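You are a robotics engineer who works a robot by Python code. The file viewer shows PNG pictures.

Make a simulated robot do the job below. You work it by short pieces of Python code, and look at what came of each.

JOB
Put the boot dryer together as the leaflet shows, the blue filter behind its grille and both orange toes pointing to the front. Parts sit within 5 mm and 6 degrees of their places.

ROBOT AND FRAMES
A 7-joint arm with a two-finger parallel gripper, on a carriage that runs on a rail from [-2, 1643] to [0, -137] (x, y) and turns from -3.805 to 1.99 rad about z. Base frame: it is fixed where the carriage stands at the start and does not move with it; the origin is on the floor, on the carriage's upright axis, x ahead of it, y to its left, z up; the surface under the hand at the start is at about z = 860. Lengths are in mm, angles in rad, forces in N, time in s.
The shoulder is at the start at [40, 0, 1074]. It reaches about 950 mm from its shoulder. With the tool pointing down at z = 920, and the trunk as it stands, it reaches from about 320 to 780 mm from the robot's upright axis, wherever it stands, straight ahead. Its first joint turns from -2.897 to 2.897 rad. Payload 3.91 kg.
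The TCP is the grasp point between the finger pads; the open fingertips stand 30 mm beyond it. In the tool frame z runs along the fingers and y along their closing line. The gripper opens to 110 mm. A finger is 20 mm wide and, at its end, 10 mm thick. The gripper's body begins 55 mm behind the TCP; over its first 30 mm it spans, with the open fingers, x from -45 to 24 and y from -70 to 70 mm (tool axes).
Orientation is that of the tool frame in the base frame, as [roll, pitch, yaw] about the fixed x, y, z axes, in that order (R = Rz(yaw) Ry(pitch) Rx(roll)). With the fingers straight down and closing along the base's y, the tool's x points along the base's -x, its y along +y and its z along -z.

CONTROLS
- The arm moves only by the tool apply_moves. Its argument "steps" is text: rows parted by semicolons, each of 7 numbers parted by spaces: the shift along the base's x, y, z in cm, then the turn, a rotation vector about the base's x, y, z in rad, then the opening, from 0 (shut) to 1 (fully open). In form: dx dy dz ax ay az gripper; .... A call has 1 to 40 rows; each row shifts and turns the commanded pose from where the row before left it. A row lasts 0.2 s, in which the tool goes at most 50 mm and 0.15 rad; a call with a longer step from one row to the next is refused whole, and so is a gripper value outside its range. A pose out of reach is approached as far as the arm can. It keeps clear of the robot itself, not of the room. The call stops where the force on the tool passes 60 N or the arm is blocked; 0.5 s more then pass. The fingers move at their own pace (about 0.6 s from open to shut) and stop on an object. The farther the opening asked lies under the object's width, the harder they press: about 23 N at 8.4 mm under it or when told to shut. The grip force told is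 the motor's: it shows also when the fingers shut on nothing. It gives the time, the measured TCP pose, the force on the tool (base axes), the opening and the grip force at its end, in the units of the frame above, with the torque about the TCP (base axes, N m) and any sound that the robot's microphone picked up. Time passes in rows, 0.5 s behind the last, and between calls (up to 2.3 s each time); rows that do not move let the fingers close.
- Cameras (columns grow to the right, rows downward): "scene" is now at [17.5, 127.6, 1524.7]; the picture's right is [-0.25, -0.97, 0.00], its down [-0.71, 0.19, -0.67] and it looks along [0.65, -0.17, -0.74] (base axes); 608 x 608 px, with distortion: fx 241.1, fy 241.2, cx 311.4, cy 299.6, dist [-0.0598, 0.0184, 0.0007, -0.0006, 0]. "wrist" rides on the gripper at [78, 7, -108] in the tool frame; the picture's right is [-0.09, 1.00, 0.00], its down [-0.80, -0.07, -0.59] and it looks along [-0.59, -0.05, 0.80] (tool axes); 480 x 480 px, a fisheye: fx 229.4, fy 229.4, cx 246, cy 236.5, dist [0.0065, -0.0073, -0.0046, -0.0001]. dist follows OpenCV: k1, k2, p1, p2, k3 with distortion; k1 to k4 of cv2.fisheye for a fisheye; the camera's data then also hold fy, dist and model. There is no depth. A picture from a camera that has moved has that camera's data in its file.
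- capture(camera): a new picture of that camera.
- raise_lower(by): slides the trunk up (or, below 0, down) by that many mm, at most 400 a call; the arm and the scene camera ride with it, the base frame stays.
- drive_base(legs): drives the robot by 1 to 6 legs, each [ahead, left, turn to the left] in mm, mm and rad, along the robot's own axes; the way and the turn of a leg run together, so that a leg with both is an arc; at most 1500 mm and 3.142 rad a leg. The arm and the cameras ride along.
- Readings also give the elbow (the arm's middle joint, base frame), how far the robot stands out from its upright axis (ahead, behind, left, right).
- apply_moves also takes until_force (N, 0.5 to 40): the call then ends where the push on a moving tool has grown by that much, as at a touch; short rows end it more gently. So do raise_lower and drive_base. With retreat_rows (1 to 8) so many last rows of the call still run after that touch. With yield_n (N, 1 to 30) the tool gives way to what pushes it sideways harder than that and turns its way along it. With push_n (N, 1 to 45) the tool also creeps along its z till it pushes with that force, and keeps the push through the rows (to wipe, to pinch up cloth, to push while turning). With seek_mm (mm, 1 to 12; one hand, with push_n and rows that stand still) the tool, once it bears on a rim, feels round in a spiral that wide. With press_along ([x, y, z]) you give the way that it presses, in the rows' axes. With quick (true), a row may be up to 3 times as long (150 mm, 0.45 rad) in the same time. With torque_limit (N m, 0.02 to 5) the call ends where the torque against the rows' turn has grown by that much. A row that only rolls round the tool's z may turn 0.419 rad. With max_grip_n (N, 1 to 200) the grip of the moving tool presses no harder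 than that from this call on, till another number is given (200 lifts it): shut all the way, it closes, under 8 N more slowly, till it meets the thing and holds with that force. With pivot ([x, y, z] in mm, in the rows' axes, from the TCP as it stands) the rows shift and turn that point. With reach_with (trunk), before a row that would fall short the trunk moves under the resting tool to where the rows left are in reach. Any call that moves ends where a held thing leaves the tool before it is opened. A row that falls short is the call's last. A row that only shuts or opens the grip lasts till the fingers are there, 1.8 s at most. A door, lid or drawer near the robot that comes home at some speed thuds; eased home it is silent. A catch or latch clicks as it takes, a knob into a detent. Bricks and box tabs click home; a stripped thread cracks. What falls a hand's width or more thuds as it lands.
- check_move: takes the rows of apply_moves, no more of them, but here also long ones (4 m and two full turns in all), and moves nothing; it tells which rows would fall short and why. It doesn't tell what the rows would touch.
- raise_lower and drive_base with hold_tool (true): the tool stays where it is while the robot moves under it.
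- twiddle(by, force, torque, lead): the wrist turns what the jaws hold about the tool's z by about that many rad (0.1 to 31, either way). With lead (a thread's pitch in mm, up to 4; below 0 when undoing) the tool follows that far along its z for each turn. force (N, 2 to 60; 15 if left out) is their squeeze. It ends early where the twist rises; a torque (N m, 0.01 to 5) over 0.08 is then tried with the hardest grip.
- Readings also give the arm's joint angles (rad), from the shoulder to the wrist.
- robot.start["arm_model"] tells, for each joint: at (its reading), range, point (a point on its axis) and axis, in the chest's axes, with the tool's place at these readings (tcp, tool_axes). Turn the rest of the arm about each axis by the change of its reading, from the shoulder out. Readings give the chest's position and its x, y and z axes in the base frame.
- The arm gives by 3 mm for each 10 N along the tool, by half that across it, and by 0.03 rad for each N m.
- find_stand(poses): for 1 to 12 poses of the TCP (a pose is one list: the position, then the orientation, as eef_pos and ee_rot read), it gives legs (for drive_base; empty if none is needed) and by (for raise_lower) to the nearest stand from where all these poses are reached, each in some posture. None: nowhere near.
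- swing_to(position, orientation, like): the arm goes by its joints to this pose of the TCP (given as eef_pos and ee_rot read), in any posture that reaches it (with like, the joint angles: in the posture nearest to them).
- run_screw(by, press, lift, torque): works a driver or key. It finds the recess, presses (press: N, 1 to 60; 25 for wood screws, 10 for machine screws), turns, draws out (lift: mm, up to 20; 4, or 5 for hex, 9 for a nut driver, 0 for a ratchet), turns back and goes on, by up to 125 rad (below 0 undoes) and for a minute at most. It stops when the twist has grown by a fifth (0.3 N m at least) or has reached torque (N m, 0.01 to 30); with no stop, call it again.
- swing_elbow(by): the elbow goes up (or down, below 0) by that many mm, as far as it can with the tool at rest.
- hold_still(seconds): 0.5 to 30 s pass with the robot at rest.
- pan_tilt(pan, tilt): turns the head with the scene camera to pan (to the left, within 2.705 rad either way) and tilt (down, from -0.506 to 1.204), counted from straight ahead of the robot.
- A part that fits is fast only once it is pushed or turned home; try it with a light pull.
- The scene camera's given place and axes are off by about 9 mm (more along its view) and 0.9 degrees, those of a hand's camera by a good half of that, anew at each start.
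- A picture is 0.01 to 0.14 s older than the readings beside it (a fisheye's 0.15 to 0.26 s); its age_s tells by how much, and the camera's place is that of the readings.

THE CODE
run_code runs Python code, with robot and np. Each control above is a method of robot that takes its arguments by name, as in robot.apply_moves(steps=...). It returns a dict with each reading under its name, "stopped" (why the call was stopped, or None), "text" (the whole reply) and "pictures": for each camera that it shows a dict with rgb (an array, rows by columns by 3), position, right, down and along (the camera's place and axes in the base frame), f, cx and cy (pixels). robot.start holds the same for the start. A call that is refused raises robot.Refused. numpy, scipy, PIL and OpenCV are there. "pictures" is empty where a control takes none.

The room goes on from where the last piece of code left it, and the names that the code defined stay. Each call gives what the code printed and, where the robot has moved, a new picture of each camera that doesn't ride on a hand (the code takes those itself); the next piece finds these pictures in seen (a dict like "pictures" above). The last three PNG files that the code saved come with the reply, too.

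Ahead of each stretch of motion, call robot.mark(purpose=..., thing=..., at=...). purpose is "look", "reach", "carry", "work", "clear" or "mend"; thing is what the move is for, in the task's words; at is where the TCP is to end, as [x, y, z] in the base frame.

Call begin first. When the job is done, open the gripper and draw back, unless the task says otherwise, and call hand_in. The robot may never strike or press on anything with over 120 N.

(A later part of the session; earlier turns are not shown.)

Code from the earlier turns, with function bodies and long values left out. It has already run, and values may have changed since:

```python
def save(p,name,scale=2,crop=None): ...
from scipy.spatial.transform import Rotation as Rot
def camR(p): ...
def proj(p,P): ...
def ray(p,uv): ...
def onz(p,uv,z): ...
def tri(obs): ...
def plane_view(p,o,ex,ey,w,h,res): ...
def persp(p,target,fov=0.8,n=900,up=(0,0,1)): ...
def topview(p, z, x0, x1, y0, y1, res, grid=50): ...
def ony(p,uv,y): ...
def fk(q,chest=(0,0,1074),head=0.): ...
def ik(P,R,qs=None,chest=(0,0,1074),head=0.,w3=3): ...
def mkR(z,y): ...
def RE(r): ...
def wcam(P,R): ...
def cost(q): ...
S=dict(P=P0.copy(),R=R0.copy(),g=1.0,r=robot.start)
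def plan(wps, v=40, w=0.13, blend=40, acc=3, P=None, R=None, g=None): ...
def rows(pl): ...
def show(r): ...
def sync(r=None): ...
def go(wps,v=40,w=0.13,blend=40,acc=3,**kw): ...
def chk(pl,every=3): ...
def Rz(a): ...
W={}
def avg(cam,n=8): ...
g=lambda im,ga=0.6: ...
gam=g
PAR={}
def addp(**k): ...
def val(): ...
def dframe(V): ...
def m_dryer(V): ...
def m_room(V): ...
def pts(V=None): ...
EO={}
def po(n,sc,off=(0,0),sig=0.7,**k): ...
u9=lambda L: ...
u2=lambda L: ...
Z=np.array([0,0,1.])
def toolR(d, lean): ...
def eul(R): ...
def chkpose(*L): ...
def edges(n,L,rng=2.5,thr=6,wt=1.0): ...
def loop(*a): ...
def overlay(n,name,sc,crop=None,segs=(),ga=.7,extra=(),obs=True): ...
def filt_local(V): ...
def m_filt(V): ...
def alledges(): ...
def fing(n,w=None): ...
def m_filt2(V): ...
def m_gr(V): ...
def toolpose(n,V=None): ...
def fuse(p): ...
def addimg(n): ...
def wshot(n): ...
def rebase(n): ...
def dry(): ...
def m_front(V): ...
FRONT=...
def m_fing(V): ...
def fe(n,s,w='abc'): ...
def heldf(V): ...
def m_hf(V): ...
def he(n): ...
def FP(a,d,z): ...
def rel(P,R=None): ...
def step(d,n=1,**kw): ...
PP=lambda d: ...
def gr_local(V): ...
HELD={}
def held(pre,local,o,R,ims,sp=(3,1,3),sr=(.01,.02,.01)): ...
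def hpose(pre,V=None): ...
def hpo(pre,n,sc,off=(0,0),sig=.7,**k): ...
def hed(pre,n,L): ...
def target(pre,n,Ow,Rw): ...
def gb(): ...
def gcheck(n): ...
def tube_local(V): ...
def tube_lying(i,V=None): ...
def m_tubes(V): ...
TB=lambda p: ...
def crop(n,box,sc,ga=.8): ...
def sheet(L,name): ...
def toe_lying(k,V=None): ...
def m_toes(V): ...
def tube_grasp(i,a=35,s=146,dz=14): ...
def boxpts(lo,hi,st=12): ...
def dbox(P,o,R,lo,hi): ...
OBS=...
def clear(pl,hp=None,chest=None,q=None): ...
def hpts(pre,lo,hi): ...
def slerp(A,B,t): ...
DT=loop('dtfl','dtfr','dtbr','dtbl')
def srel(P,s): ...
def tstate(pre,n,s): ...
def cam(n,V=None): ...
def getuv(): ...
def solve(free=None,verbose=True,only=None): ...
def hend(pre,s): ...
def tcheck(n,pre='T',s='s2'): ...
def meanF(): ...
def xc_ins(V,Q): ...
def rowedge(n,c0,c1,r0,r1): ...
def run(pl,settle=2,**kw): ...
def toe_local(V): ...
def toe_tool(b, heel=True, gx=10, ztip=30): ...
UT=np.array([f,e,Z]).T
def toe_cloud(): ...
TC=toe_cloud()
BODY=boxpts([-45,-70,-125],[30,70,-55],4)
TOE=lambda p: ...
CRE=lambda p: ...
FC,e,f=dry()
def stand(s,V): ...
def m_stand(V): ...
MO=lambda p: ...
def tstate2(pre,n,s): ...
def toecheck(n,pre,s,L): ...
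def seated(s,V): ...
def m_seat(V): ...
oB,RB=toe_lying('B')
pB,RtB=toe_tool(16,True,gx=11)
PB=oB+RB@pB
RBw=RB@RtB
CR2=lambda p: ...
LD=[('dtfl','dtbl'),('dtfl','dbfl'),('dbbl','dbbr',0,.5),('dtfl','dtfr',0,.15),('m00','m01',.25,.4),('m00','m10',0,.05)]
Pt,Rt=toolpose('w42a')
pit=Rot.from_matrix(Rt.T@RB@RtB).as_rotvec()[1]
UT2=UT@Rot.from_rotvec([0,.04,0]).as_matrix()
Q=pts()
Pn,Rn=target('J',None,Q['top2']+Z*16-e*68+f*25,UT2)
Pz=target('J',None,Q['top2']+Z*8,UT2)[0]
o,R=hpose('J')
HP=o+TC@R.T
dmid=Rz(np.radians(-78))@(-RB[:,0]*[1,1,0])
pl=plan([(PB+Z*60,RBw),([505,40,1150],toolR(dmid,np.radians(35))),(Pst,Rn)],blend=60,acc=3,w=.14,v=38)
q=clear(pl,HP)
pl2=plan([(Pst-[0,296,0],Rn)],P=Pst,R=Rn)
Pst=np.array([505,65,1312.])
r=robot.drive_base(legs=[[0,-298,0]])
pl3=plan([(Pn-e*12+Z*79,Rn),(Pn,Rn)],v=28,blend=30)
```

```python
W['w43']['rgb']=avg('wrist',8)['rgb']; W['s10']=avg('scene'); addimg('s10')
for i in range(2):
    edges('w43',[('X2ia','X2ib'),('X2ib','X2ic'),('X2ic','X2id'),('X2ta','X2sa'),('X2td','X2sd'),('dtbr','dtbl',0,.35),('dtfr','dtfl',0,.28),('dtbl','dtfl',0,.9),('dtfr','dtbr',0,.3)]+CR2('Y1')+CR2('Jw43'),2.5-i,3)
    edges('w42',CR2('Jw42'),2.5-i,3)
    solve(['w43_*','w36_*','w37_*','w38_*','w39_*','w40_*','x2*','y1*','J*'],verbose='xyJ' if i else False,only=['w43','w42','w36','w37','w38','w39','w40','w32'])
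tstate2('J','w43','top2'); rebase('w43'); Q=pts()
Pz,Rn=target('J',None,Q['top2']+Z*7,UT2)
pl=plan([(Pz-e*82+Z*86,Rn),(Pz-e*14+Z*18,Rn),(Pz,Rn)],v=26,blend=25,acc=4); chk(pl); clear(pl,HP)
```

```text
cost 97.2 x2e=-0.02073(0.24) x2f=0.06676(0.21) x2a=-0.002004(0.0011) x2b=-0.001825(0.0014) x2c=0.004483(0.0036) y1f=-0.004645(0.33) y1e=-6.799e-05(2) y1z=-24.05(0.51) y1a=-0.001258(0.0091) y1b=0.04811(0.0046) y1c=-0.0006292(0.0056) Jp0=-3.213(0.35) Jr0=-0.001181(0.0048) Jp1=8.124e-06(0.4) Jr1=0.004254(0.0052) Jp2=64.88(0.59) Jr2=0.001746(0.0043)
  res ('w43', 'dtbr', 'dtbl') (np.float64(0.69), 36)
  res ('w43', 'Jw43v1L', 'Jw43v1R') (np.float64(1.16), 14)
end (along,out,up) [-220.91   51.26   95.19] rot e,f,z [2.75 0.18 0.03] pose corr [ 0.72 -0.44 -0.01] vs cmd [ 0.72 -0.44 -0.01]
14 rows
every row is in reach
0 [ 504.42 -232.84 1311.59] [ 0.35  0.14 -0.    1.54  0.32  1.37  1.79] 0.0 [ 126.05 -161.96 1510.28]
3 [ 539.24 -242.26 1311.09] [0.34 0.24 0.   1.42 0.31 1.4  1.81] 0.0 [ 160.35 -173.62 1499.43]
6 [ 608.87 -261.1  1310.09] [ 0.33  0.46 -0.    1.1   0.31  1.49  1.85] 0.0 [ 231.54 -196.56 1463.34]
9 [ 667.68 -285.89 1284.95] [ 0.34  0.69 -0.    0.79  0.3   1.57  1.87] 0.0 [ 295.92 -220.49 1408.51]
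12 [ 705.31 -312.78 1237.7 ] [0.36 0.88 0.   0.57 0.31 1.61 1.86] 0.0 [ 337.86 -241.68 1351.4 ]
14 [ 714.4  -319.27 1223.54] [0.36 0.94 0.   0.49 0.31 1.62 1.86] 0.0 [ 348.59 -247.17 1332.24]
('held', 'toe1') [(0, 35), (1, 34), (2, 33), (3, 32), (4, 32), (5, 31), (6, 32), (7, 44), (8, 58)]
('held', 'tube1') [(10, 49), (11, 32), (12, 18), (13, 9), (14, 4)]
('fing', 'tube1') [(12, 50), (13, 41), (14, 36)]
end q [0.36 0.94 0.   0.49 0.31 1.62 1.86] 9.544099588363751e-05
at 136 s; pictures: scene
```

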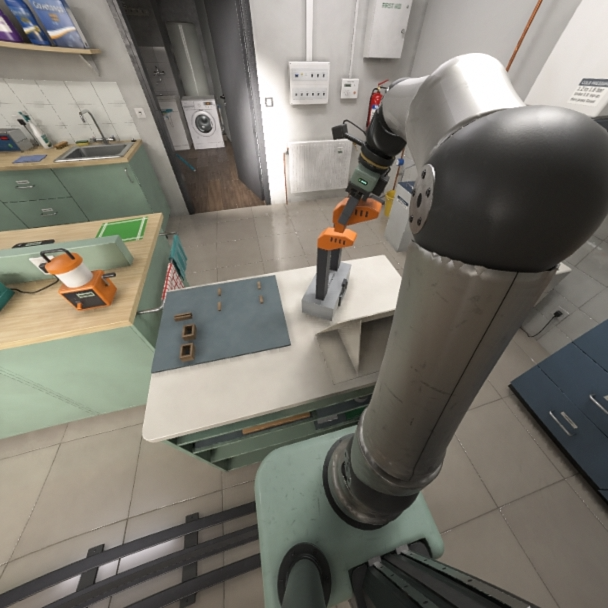

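```python
EO.pop(('w43','Jw43v1L','Jw43v1R'))
r=run(pl)
LY=CR2('Y1')+[('dtbl','dtbr',.15,.9),('dtbr','dtfr',0,.5),('X1sc','X1tc',0,.7),('X1sb','X1tb',.3,.7),('m10','m00',0,.6)]
toecheck('w44','J','top2',LY)
edges('w44',CR2('Jw44'),2,3); solve(['J*'],only=['w42','w43','w44']); tstate2('J','w44','top2')
W['s11']=avg('scene'); addimg('s11')
overlay('w44','a.png',3,(0,60,400,300),MO('X2')+[('Jw44'+a,'Jw44'+b) for a,b in loop('pbL','pbR','pfR','pfL')],ga=.7)
```

```text
t 140.4 pos [715.1, -318.0, 1224.1] err [0.7  1.27 0.56] rerr [-0.2  0.2  0.1] F [0.4, -0.7, -0.7] T [0.0, 0.03, 0.04] w 43.7 22.7 
 q [0.319, 0.948, -0.145, 0.487, 0.424, 1.635, 1.833] elb [352.1, -241.0, 1329.9] chest [0.1, -131.3, 1139.5] stop None
  | mean force: [0.01, -0.06, -0.5]
  | joints allow a turn about the tool's z of: [1.222, -4.887]
cost 21.6 w44_0=0.3291(0.5) w44_1=0.7832(0.36) w44_2=0.1745(0.64) w44_3=-0.001439(0.001) w44_4=0.0005921(0.0012) w44_5=-0.0007105(0.0013)
  res ('w44', 'Y1v1L', 'Y1v1R') (np.float64(0.6), 18)
  res ('w44', 'm10', 'm00') (np.float64(-0.88), 40)
end (along,out,up) [-0.22 -0.59  7.51] rot e,f,z [2.04 0.04 0.08] pose corr [-0.4  -0.42  0.02] vs cmd [0.3  0.85 0.58]
cost 47.8 Jp0=-3.463(0.32) Jr0=-0.001409(0.0047) Jp1=-8.234e-05(0.4) Jr1=0.002744(0.0051) Jp2=65.03(0.58) Jr2=0.00183(0.0041)
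  res ('w43', 'dtbr', 'dtbl') (np.float64(0.69), 36)
  res ('w44', 'Y1v1L', 'Y1v1R') (np.float64(0.6), 18)
  res ('w44', 'm10', 'm00') (np.float64(-0.88), 40)
  res ('w44', 'Jw44v1L', 'Jw44v1R') (np.float64(1.86), 26)
end (along,out,up) [-0.22 -0.4   7.29] rot e,f,z [1.95 0.05 0.07] pose corr [-0.4  -0.42  0.02] vs cmd [0.3  0.85 0.58]
at 140 s; pictures: scene, a.png
```

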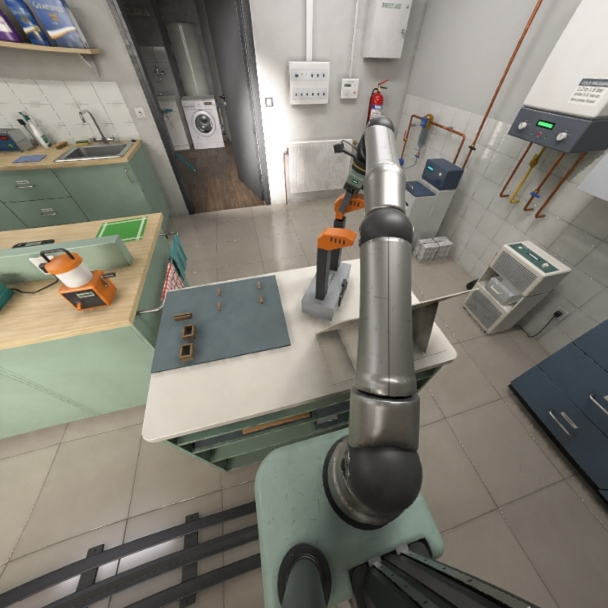

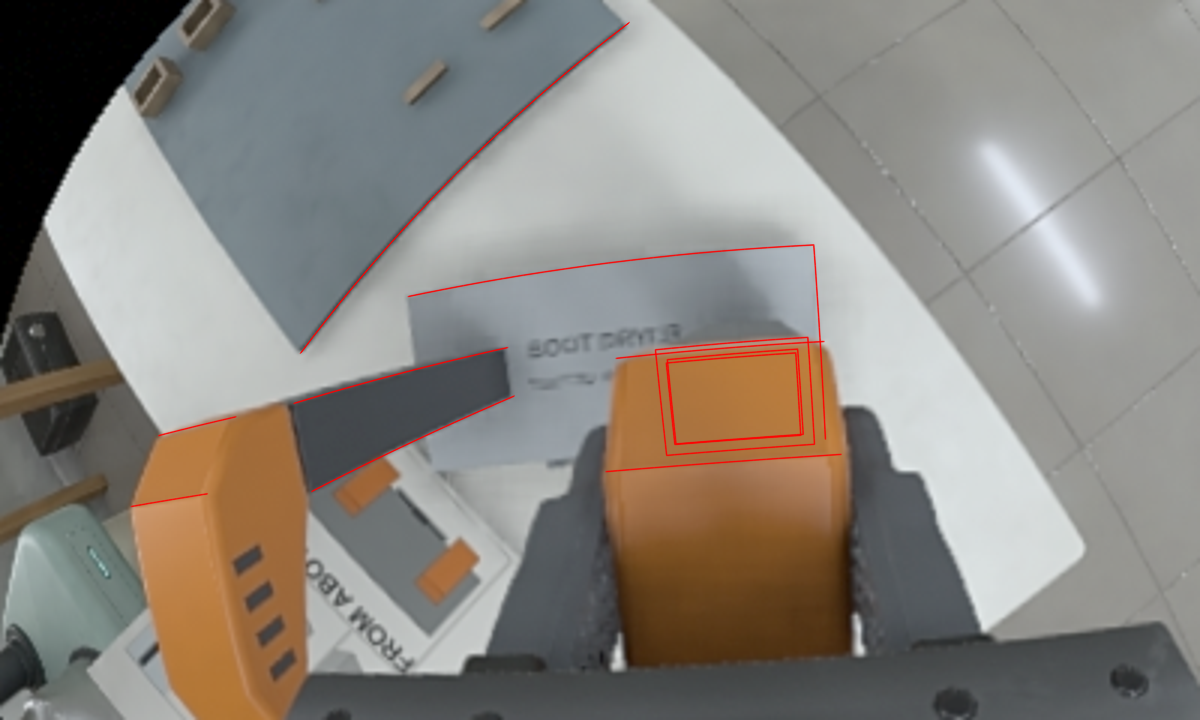

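```python
EO.pop(('w44','Jw44v1L','Jw44v1R'))
rebase('w44'); p=S['P']+e*.2+f*.4
r=go([(p-Z*3,),(p-Z*38,)],v=3,acc=2,blend=1,until_force=8,settle=0); hend('J','top2')
toecheck('w45','J','top2',LY)
overlay('w45','a.png',3,(0,60,400,300),CR2('Jw45'),ga=.7)
```

```text
t 143.9 pos [712.7, -320.2, 1193.5] err [-1.93 -1.34  7.38] rerr [ 0.1 -0.   0.1] F [0.6, -0.7, 0.7] T [0.03, -0.05, -0.05] w 43.4 23.0 
 q [0.309, 0.901, -0.147, 0.663, 0.422, 1.515, 1.78] elb [344.4, -237.7, 1347.5] chest [0.1, -131.4, 1139.5] stop stopped in row 14: the force on the tool changed by as much as was asked; the commanded pose now lies on the row's line, as far along as the tool got
  | joints allow a turn about the tool's z of: [1.222, -5.061]
  | stopped in row 14: the force on the tool changed by as much as was asked; the commanded pose now lies on the row's line, as far along as the tool got
end [ -0.89   2.07 -23.29] F e,f,z [0.9  0.22 0.7 ] T [ 0.05  0.02 -0.05]
cost 21.7 w45_0=-0.06197(0.48) w45_1=0.1677(0.37) w45_2=-0.4616(0.62) w45_3=0.0003217(0.001) w45_4=-0.0004974(0.0012) w45_5=-0.0001943(0.0013)
  res ('w45', 'Y1v2L', 'Y1v2R') (np.float64(-1.3), 6)
  res ('w45', 'dtbl', 'dtbr') (np.float64(-0.62), 36)
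  res ('w45', 'm10', 'm00') (np.float64(-0.54), 40)
end (along,out,up) [ -0.95   1.13 -22.94] rot e,f,z [2.16 0.04 0.1 ] pose corr [0.4  0.76 0.33] vs cmd [0.4  0.76 0.33]
at 144 s; pictures: scene, a.png
```

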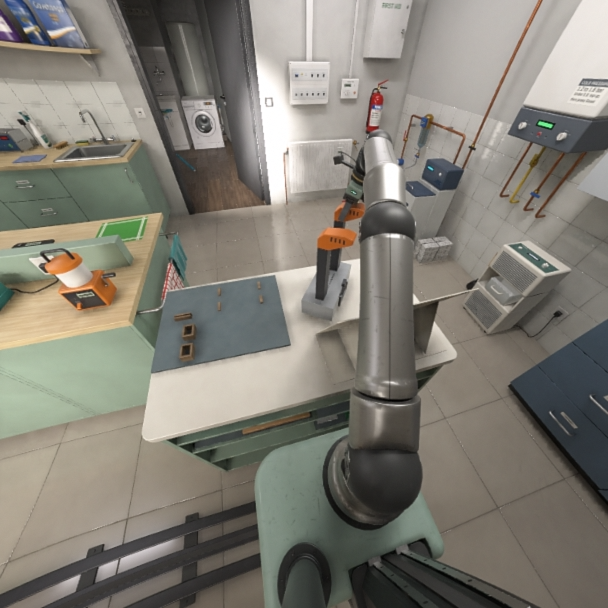

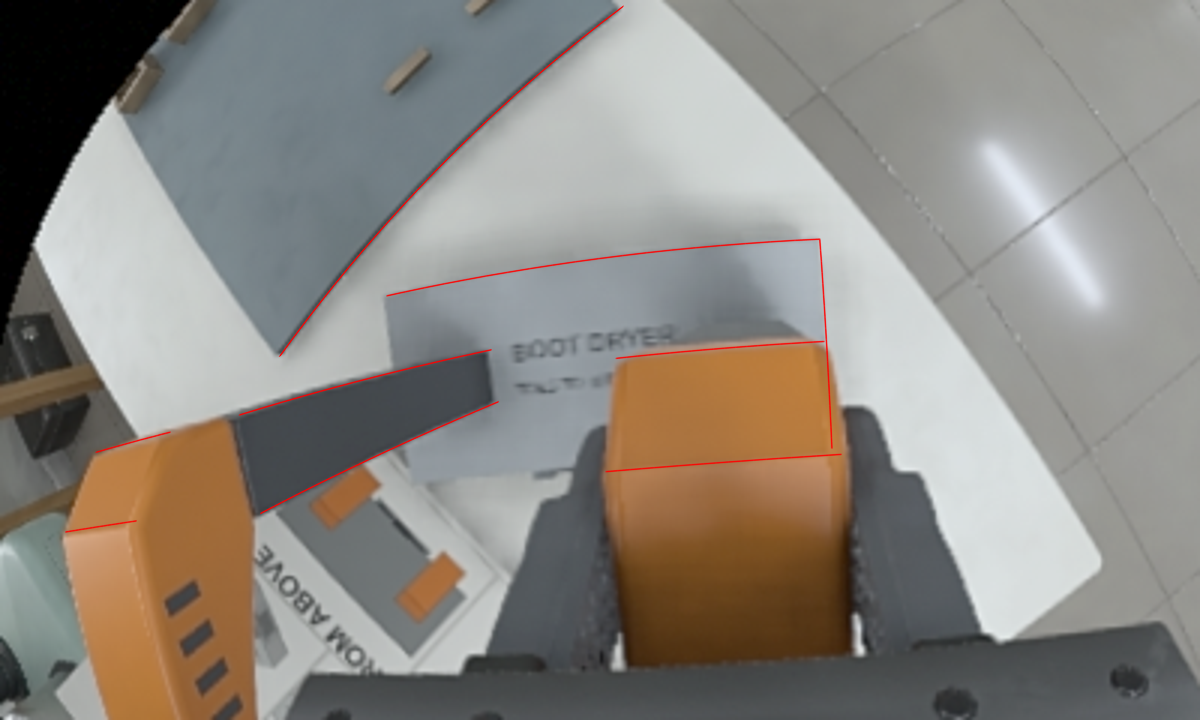

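```python
rebase('w45'); p=S['P'].copy(); R=S['R'].copy()
Pend=np.array([510,-385,1310.]); Rend=toolR(-f,np.radians(42))
robot.mark(purpose='clear',thing='second orange toe',at=Pend.tolist())
r=robot.apply_moves(steps='0 0 0 0 0 0 0.75'); S['g']=.75; show(r)
for k,v in dict(y2f=0,y2z=-24,y2b=.048).items(): PAR[k][0]=v
OBS['toe2']=(*seated('2',val()),[-20,-22,24],[83,22,87])
w46=wshot('w46'); overlay('w46','a.png',3,(0,60,400,300),TOE('Y2')+TOE('Y1'),ga=.7)
pl=plan([(p+f*28+Z*80,toolR(-f,np.radians(38)),.85),(p+f*60+Z*108-e*70,toolR(-f,np.radians(40)),1),(Pend,Rend,1)],v=26,w=.1,blend=15); chk(pl); clear(pl)
```

```text
t 144.5 pos [712.7, -320.3, 1193.6] err [-0.4  -0.86 -0.23] rerr [-0.   0.1  0. ] F [0.7, 0.0, -0.7] T [0.0, -0.01, 0.0] w 82.3 0.0 
 q [0.309, 0.901, -0.147, 0.663, 0.422, 1.515, 1.78] elb [344.4, -237.7, 1347.5] chest [0.0, -131.4, 1139.5] stop None
  | mean force: [0.2, -0.31, 0.55]
  | joints allow a turn about the tool's z of: [1.222, -5.061]
14 rows
every row is in reach
0 [ 713.1  -319.44 1193.83] [ 0.36  0.9  -0.    0.66  0.31  1.5   1.82] 0.0 [ 339.92 -244.3  1347.26]
3 [ 704.31 -331.74 1237.02] [0.43 0.85 0.   0.67 0.49 1.53 1.76] 0.0 [ 322.31 -262.11 1361.04]
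6 [ 664.31 -335.92 1285.88] [0.51 0.69 0.   0.89 0.68 1.5  1.65] 0.0 [ 275.62 -264.   1409.25]
9 [ 596.59 -340.3  1303.64] [ 0.58  0.49 -0.    1.18  0.71  1.47  1.54] 0.0 [ 217.39 -248.79 1456.7 ]
12 [ 531.65 -373.83 1308.41] [ 0.7   0.4  -0.    1.32  0.72  1.52  1.41] 0.0 [ 177.73 -249.35 1475.63]
14 [ 510. -385. 1310.] [ 0.75  0.37 -0.    1.35  0.73  1.54  1.37] 0.0 [ 166.25 -249.58 1480.02]
('fing', 'tube1') [(0, 19), (1, 23), (2, 35), (3, 55)]
('fing', 'toe2') [(0, 18), (1, 18), (2, 19), (3, 21), (4, 26), (5, 35), (6, 41), (7, 50), (8, 58)]
('body', 'toe2') [(0, 18), (1, 24), (2, 35), (3, 51)]
('arm', 'toe2') [(0, 47), (1, 53)]
('fing', 'toe1') [(7, 57), (8, 58)]
end q [ 0.75  0.37 -0.    1.35  0.73  1.54  1.37] 1.3050038884987224e-05
at 145 s; pictures: scene, a.png
```

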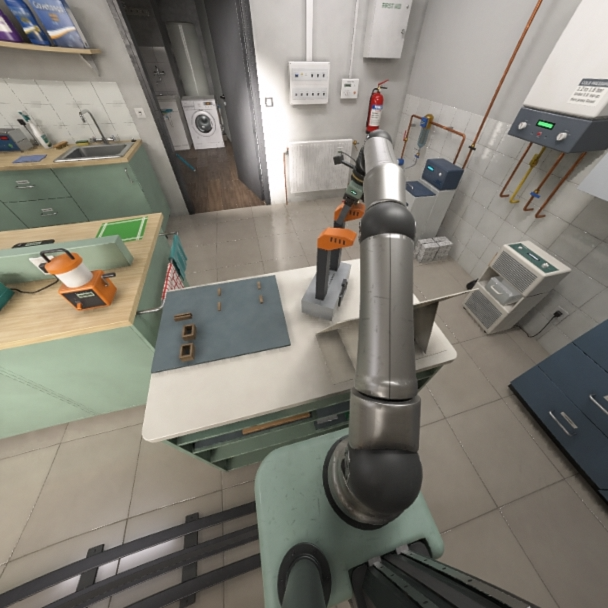

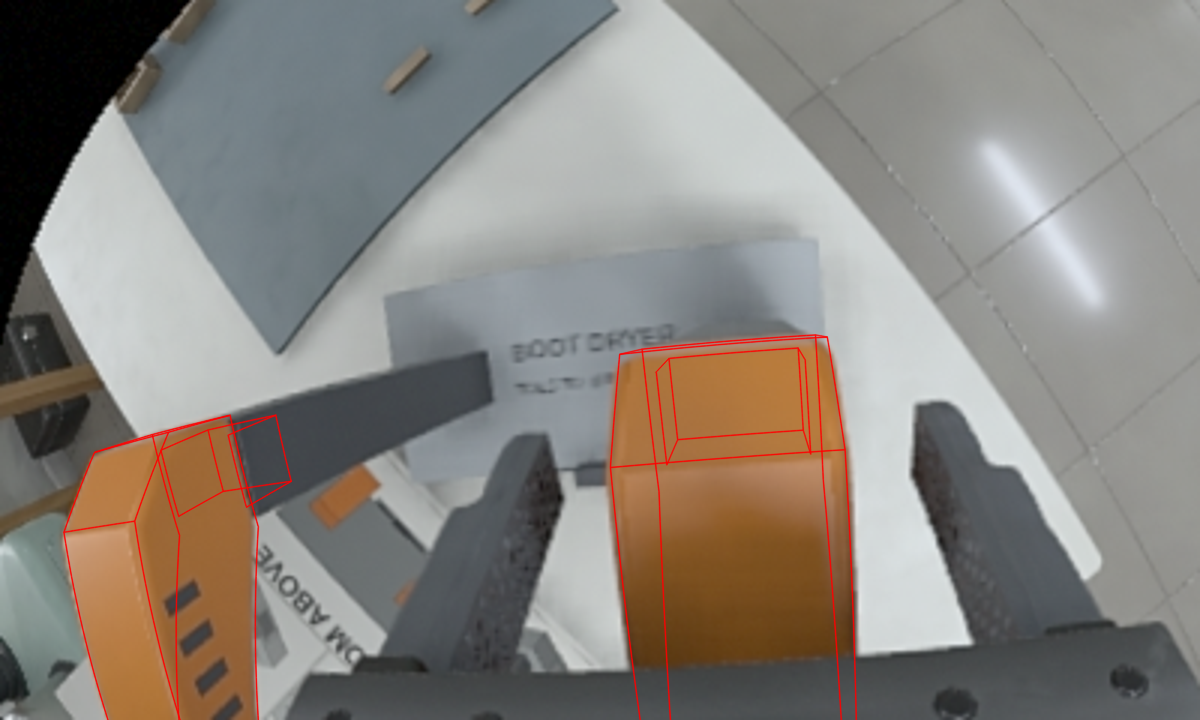

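```python
r=run(pl)
w47=wshot('w47'); W['w47']['rgb']=avg('wrist',10)['rgb']; W['s12']=avg('scene'); addimg('s12')
overlay('w47','a.png',3.2,(30,20,460,290),TOE('Y1')+TOE('Y2')+DT+[('X'+s+'s'+k,'X'+s+'t'+k) for s in '12' for k in 'abcd']+FRONT,ga=.8)
v=persp(cam('w47'),FC+Z*170-f*20,1.25,1000); save(gam(v['rgb'],.8),'b.png',1)
overlay('s12','c.png',9,(285,190,385,330),ga=.9)
```

```text
t 147.8 pos [511.9, -384.6, 1308.9] err [ 1.9  0.4 -1.1] rerr [-0.1  0.2 -0.1] F [-0.6, 1.1, 0.2] T [-0.01, -0.03, -0.02] w 109.7 0.1 
 q [0.724, 0.374, -0.031, 1.351, 0.733, 1.548, 1.368] elb [171.9, -249.5, 1483.2] chest [0.1, -131.4, 1139.5] stop None
  | mean force: [0.16, 0.13, 0.34]
  | joints allow a turn about the tool's z of: [1.745, -4.538]
at 148 s; pictures: scene, a.png, b.png, c.png
```

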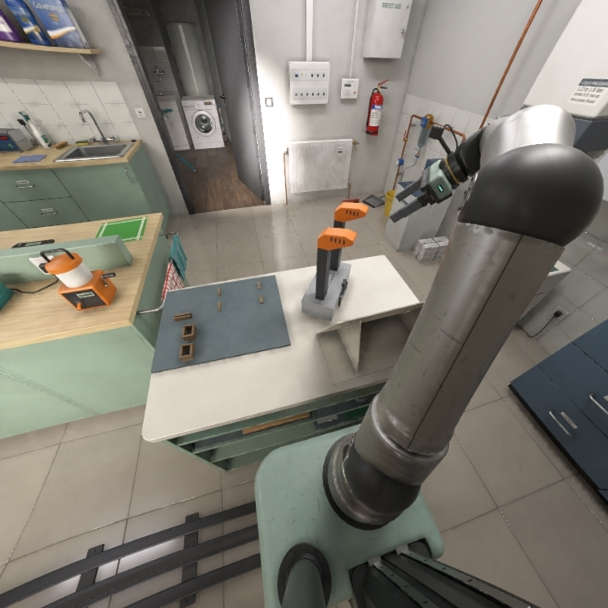

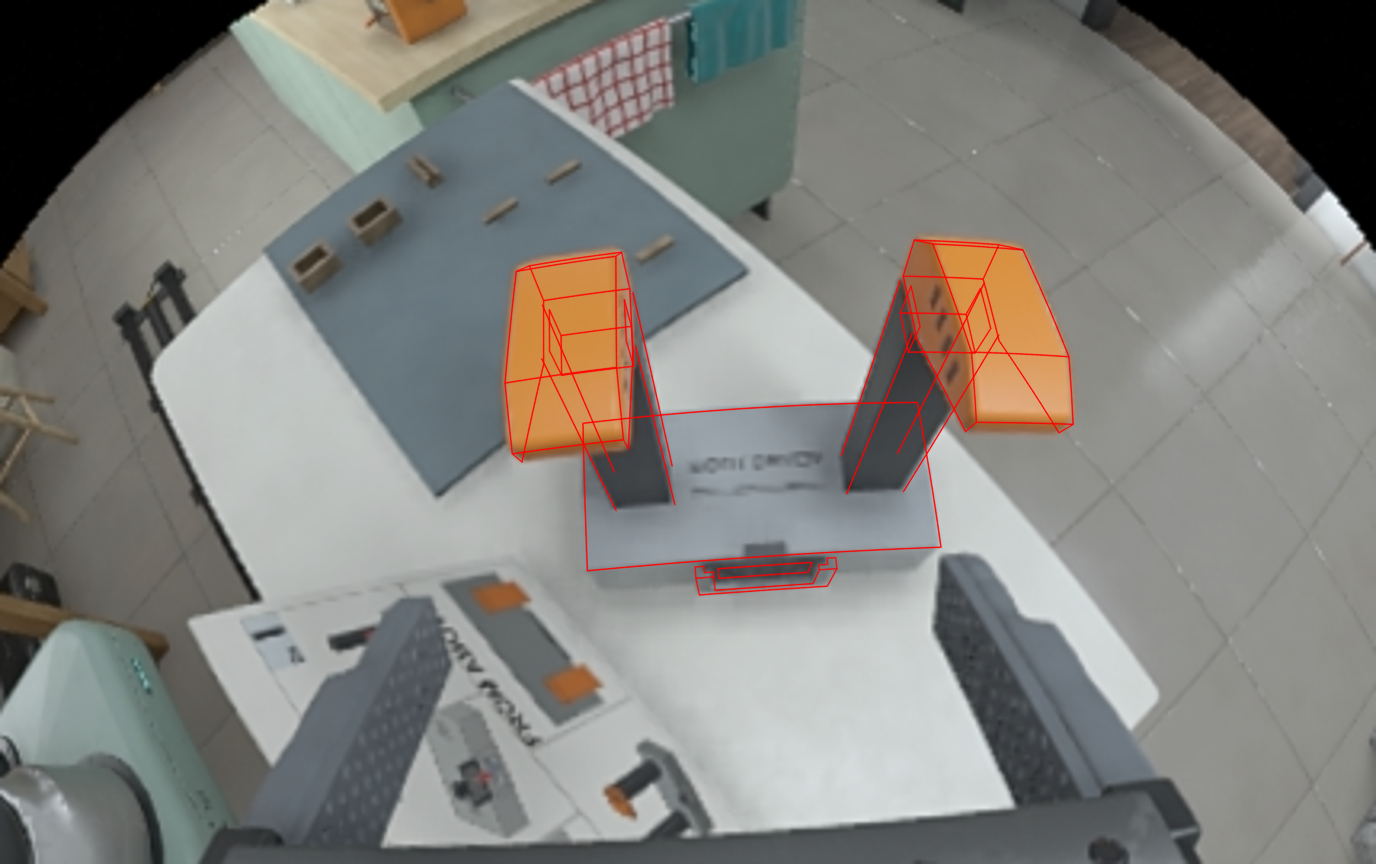

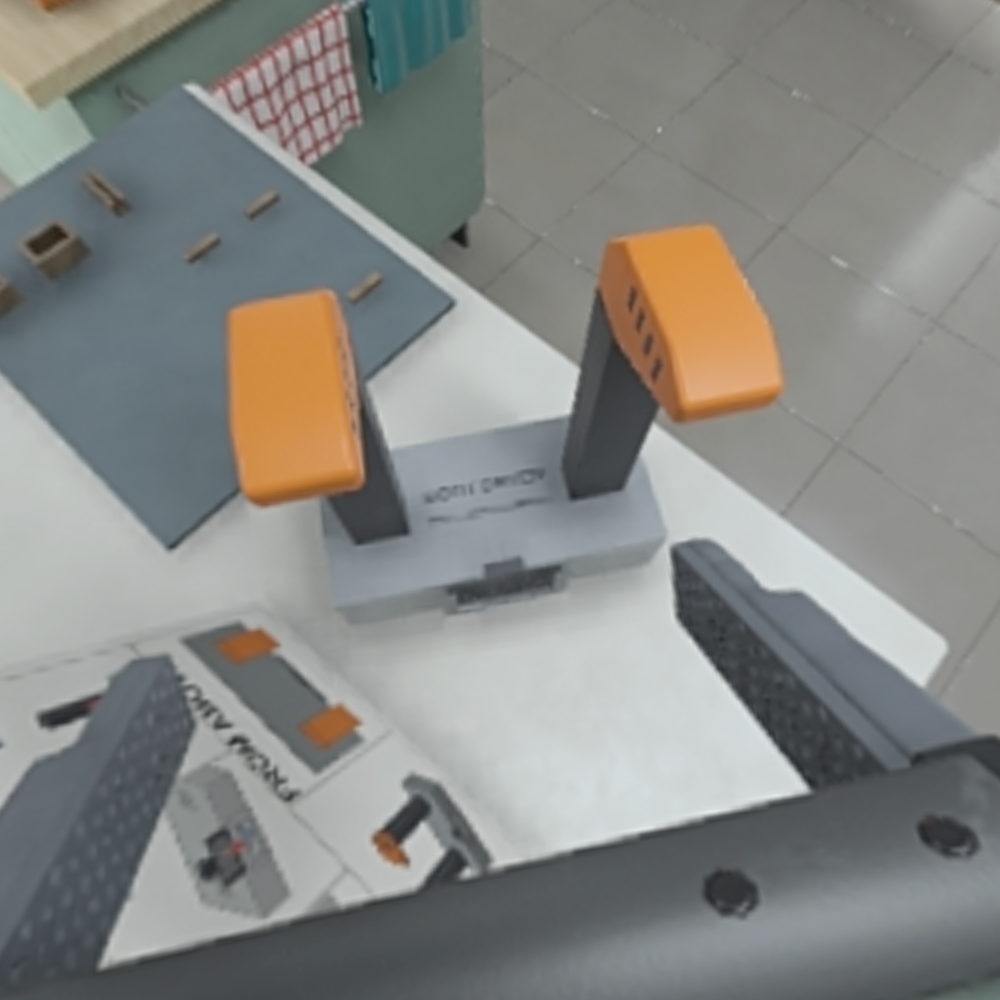

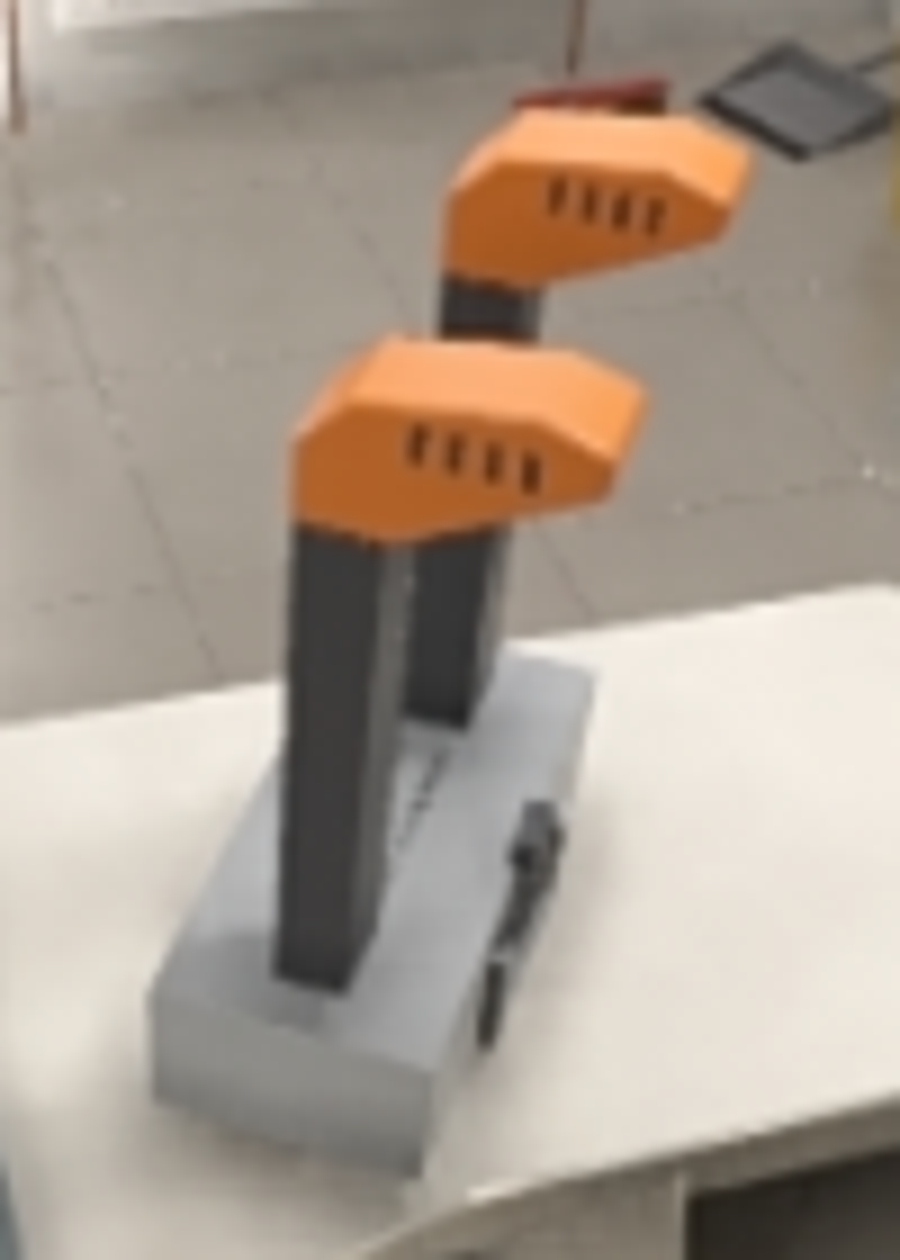

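Request:
hand_in()

```text
Handed in.
```

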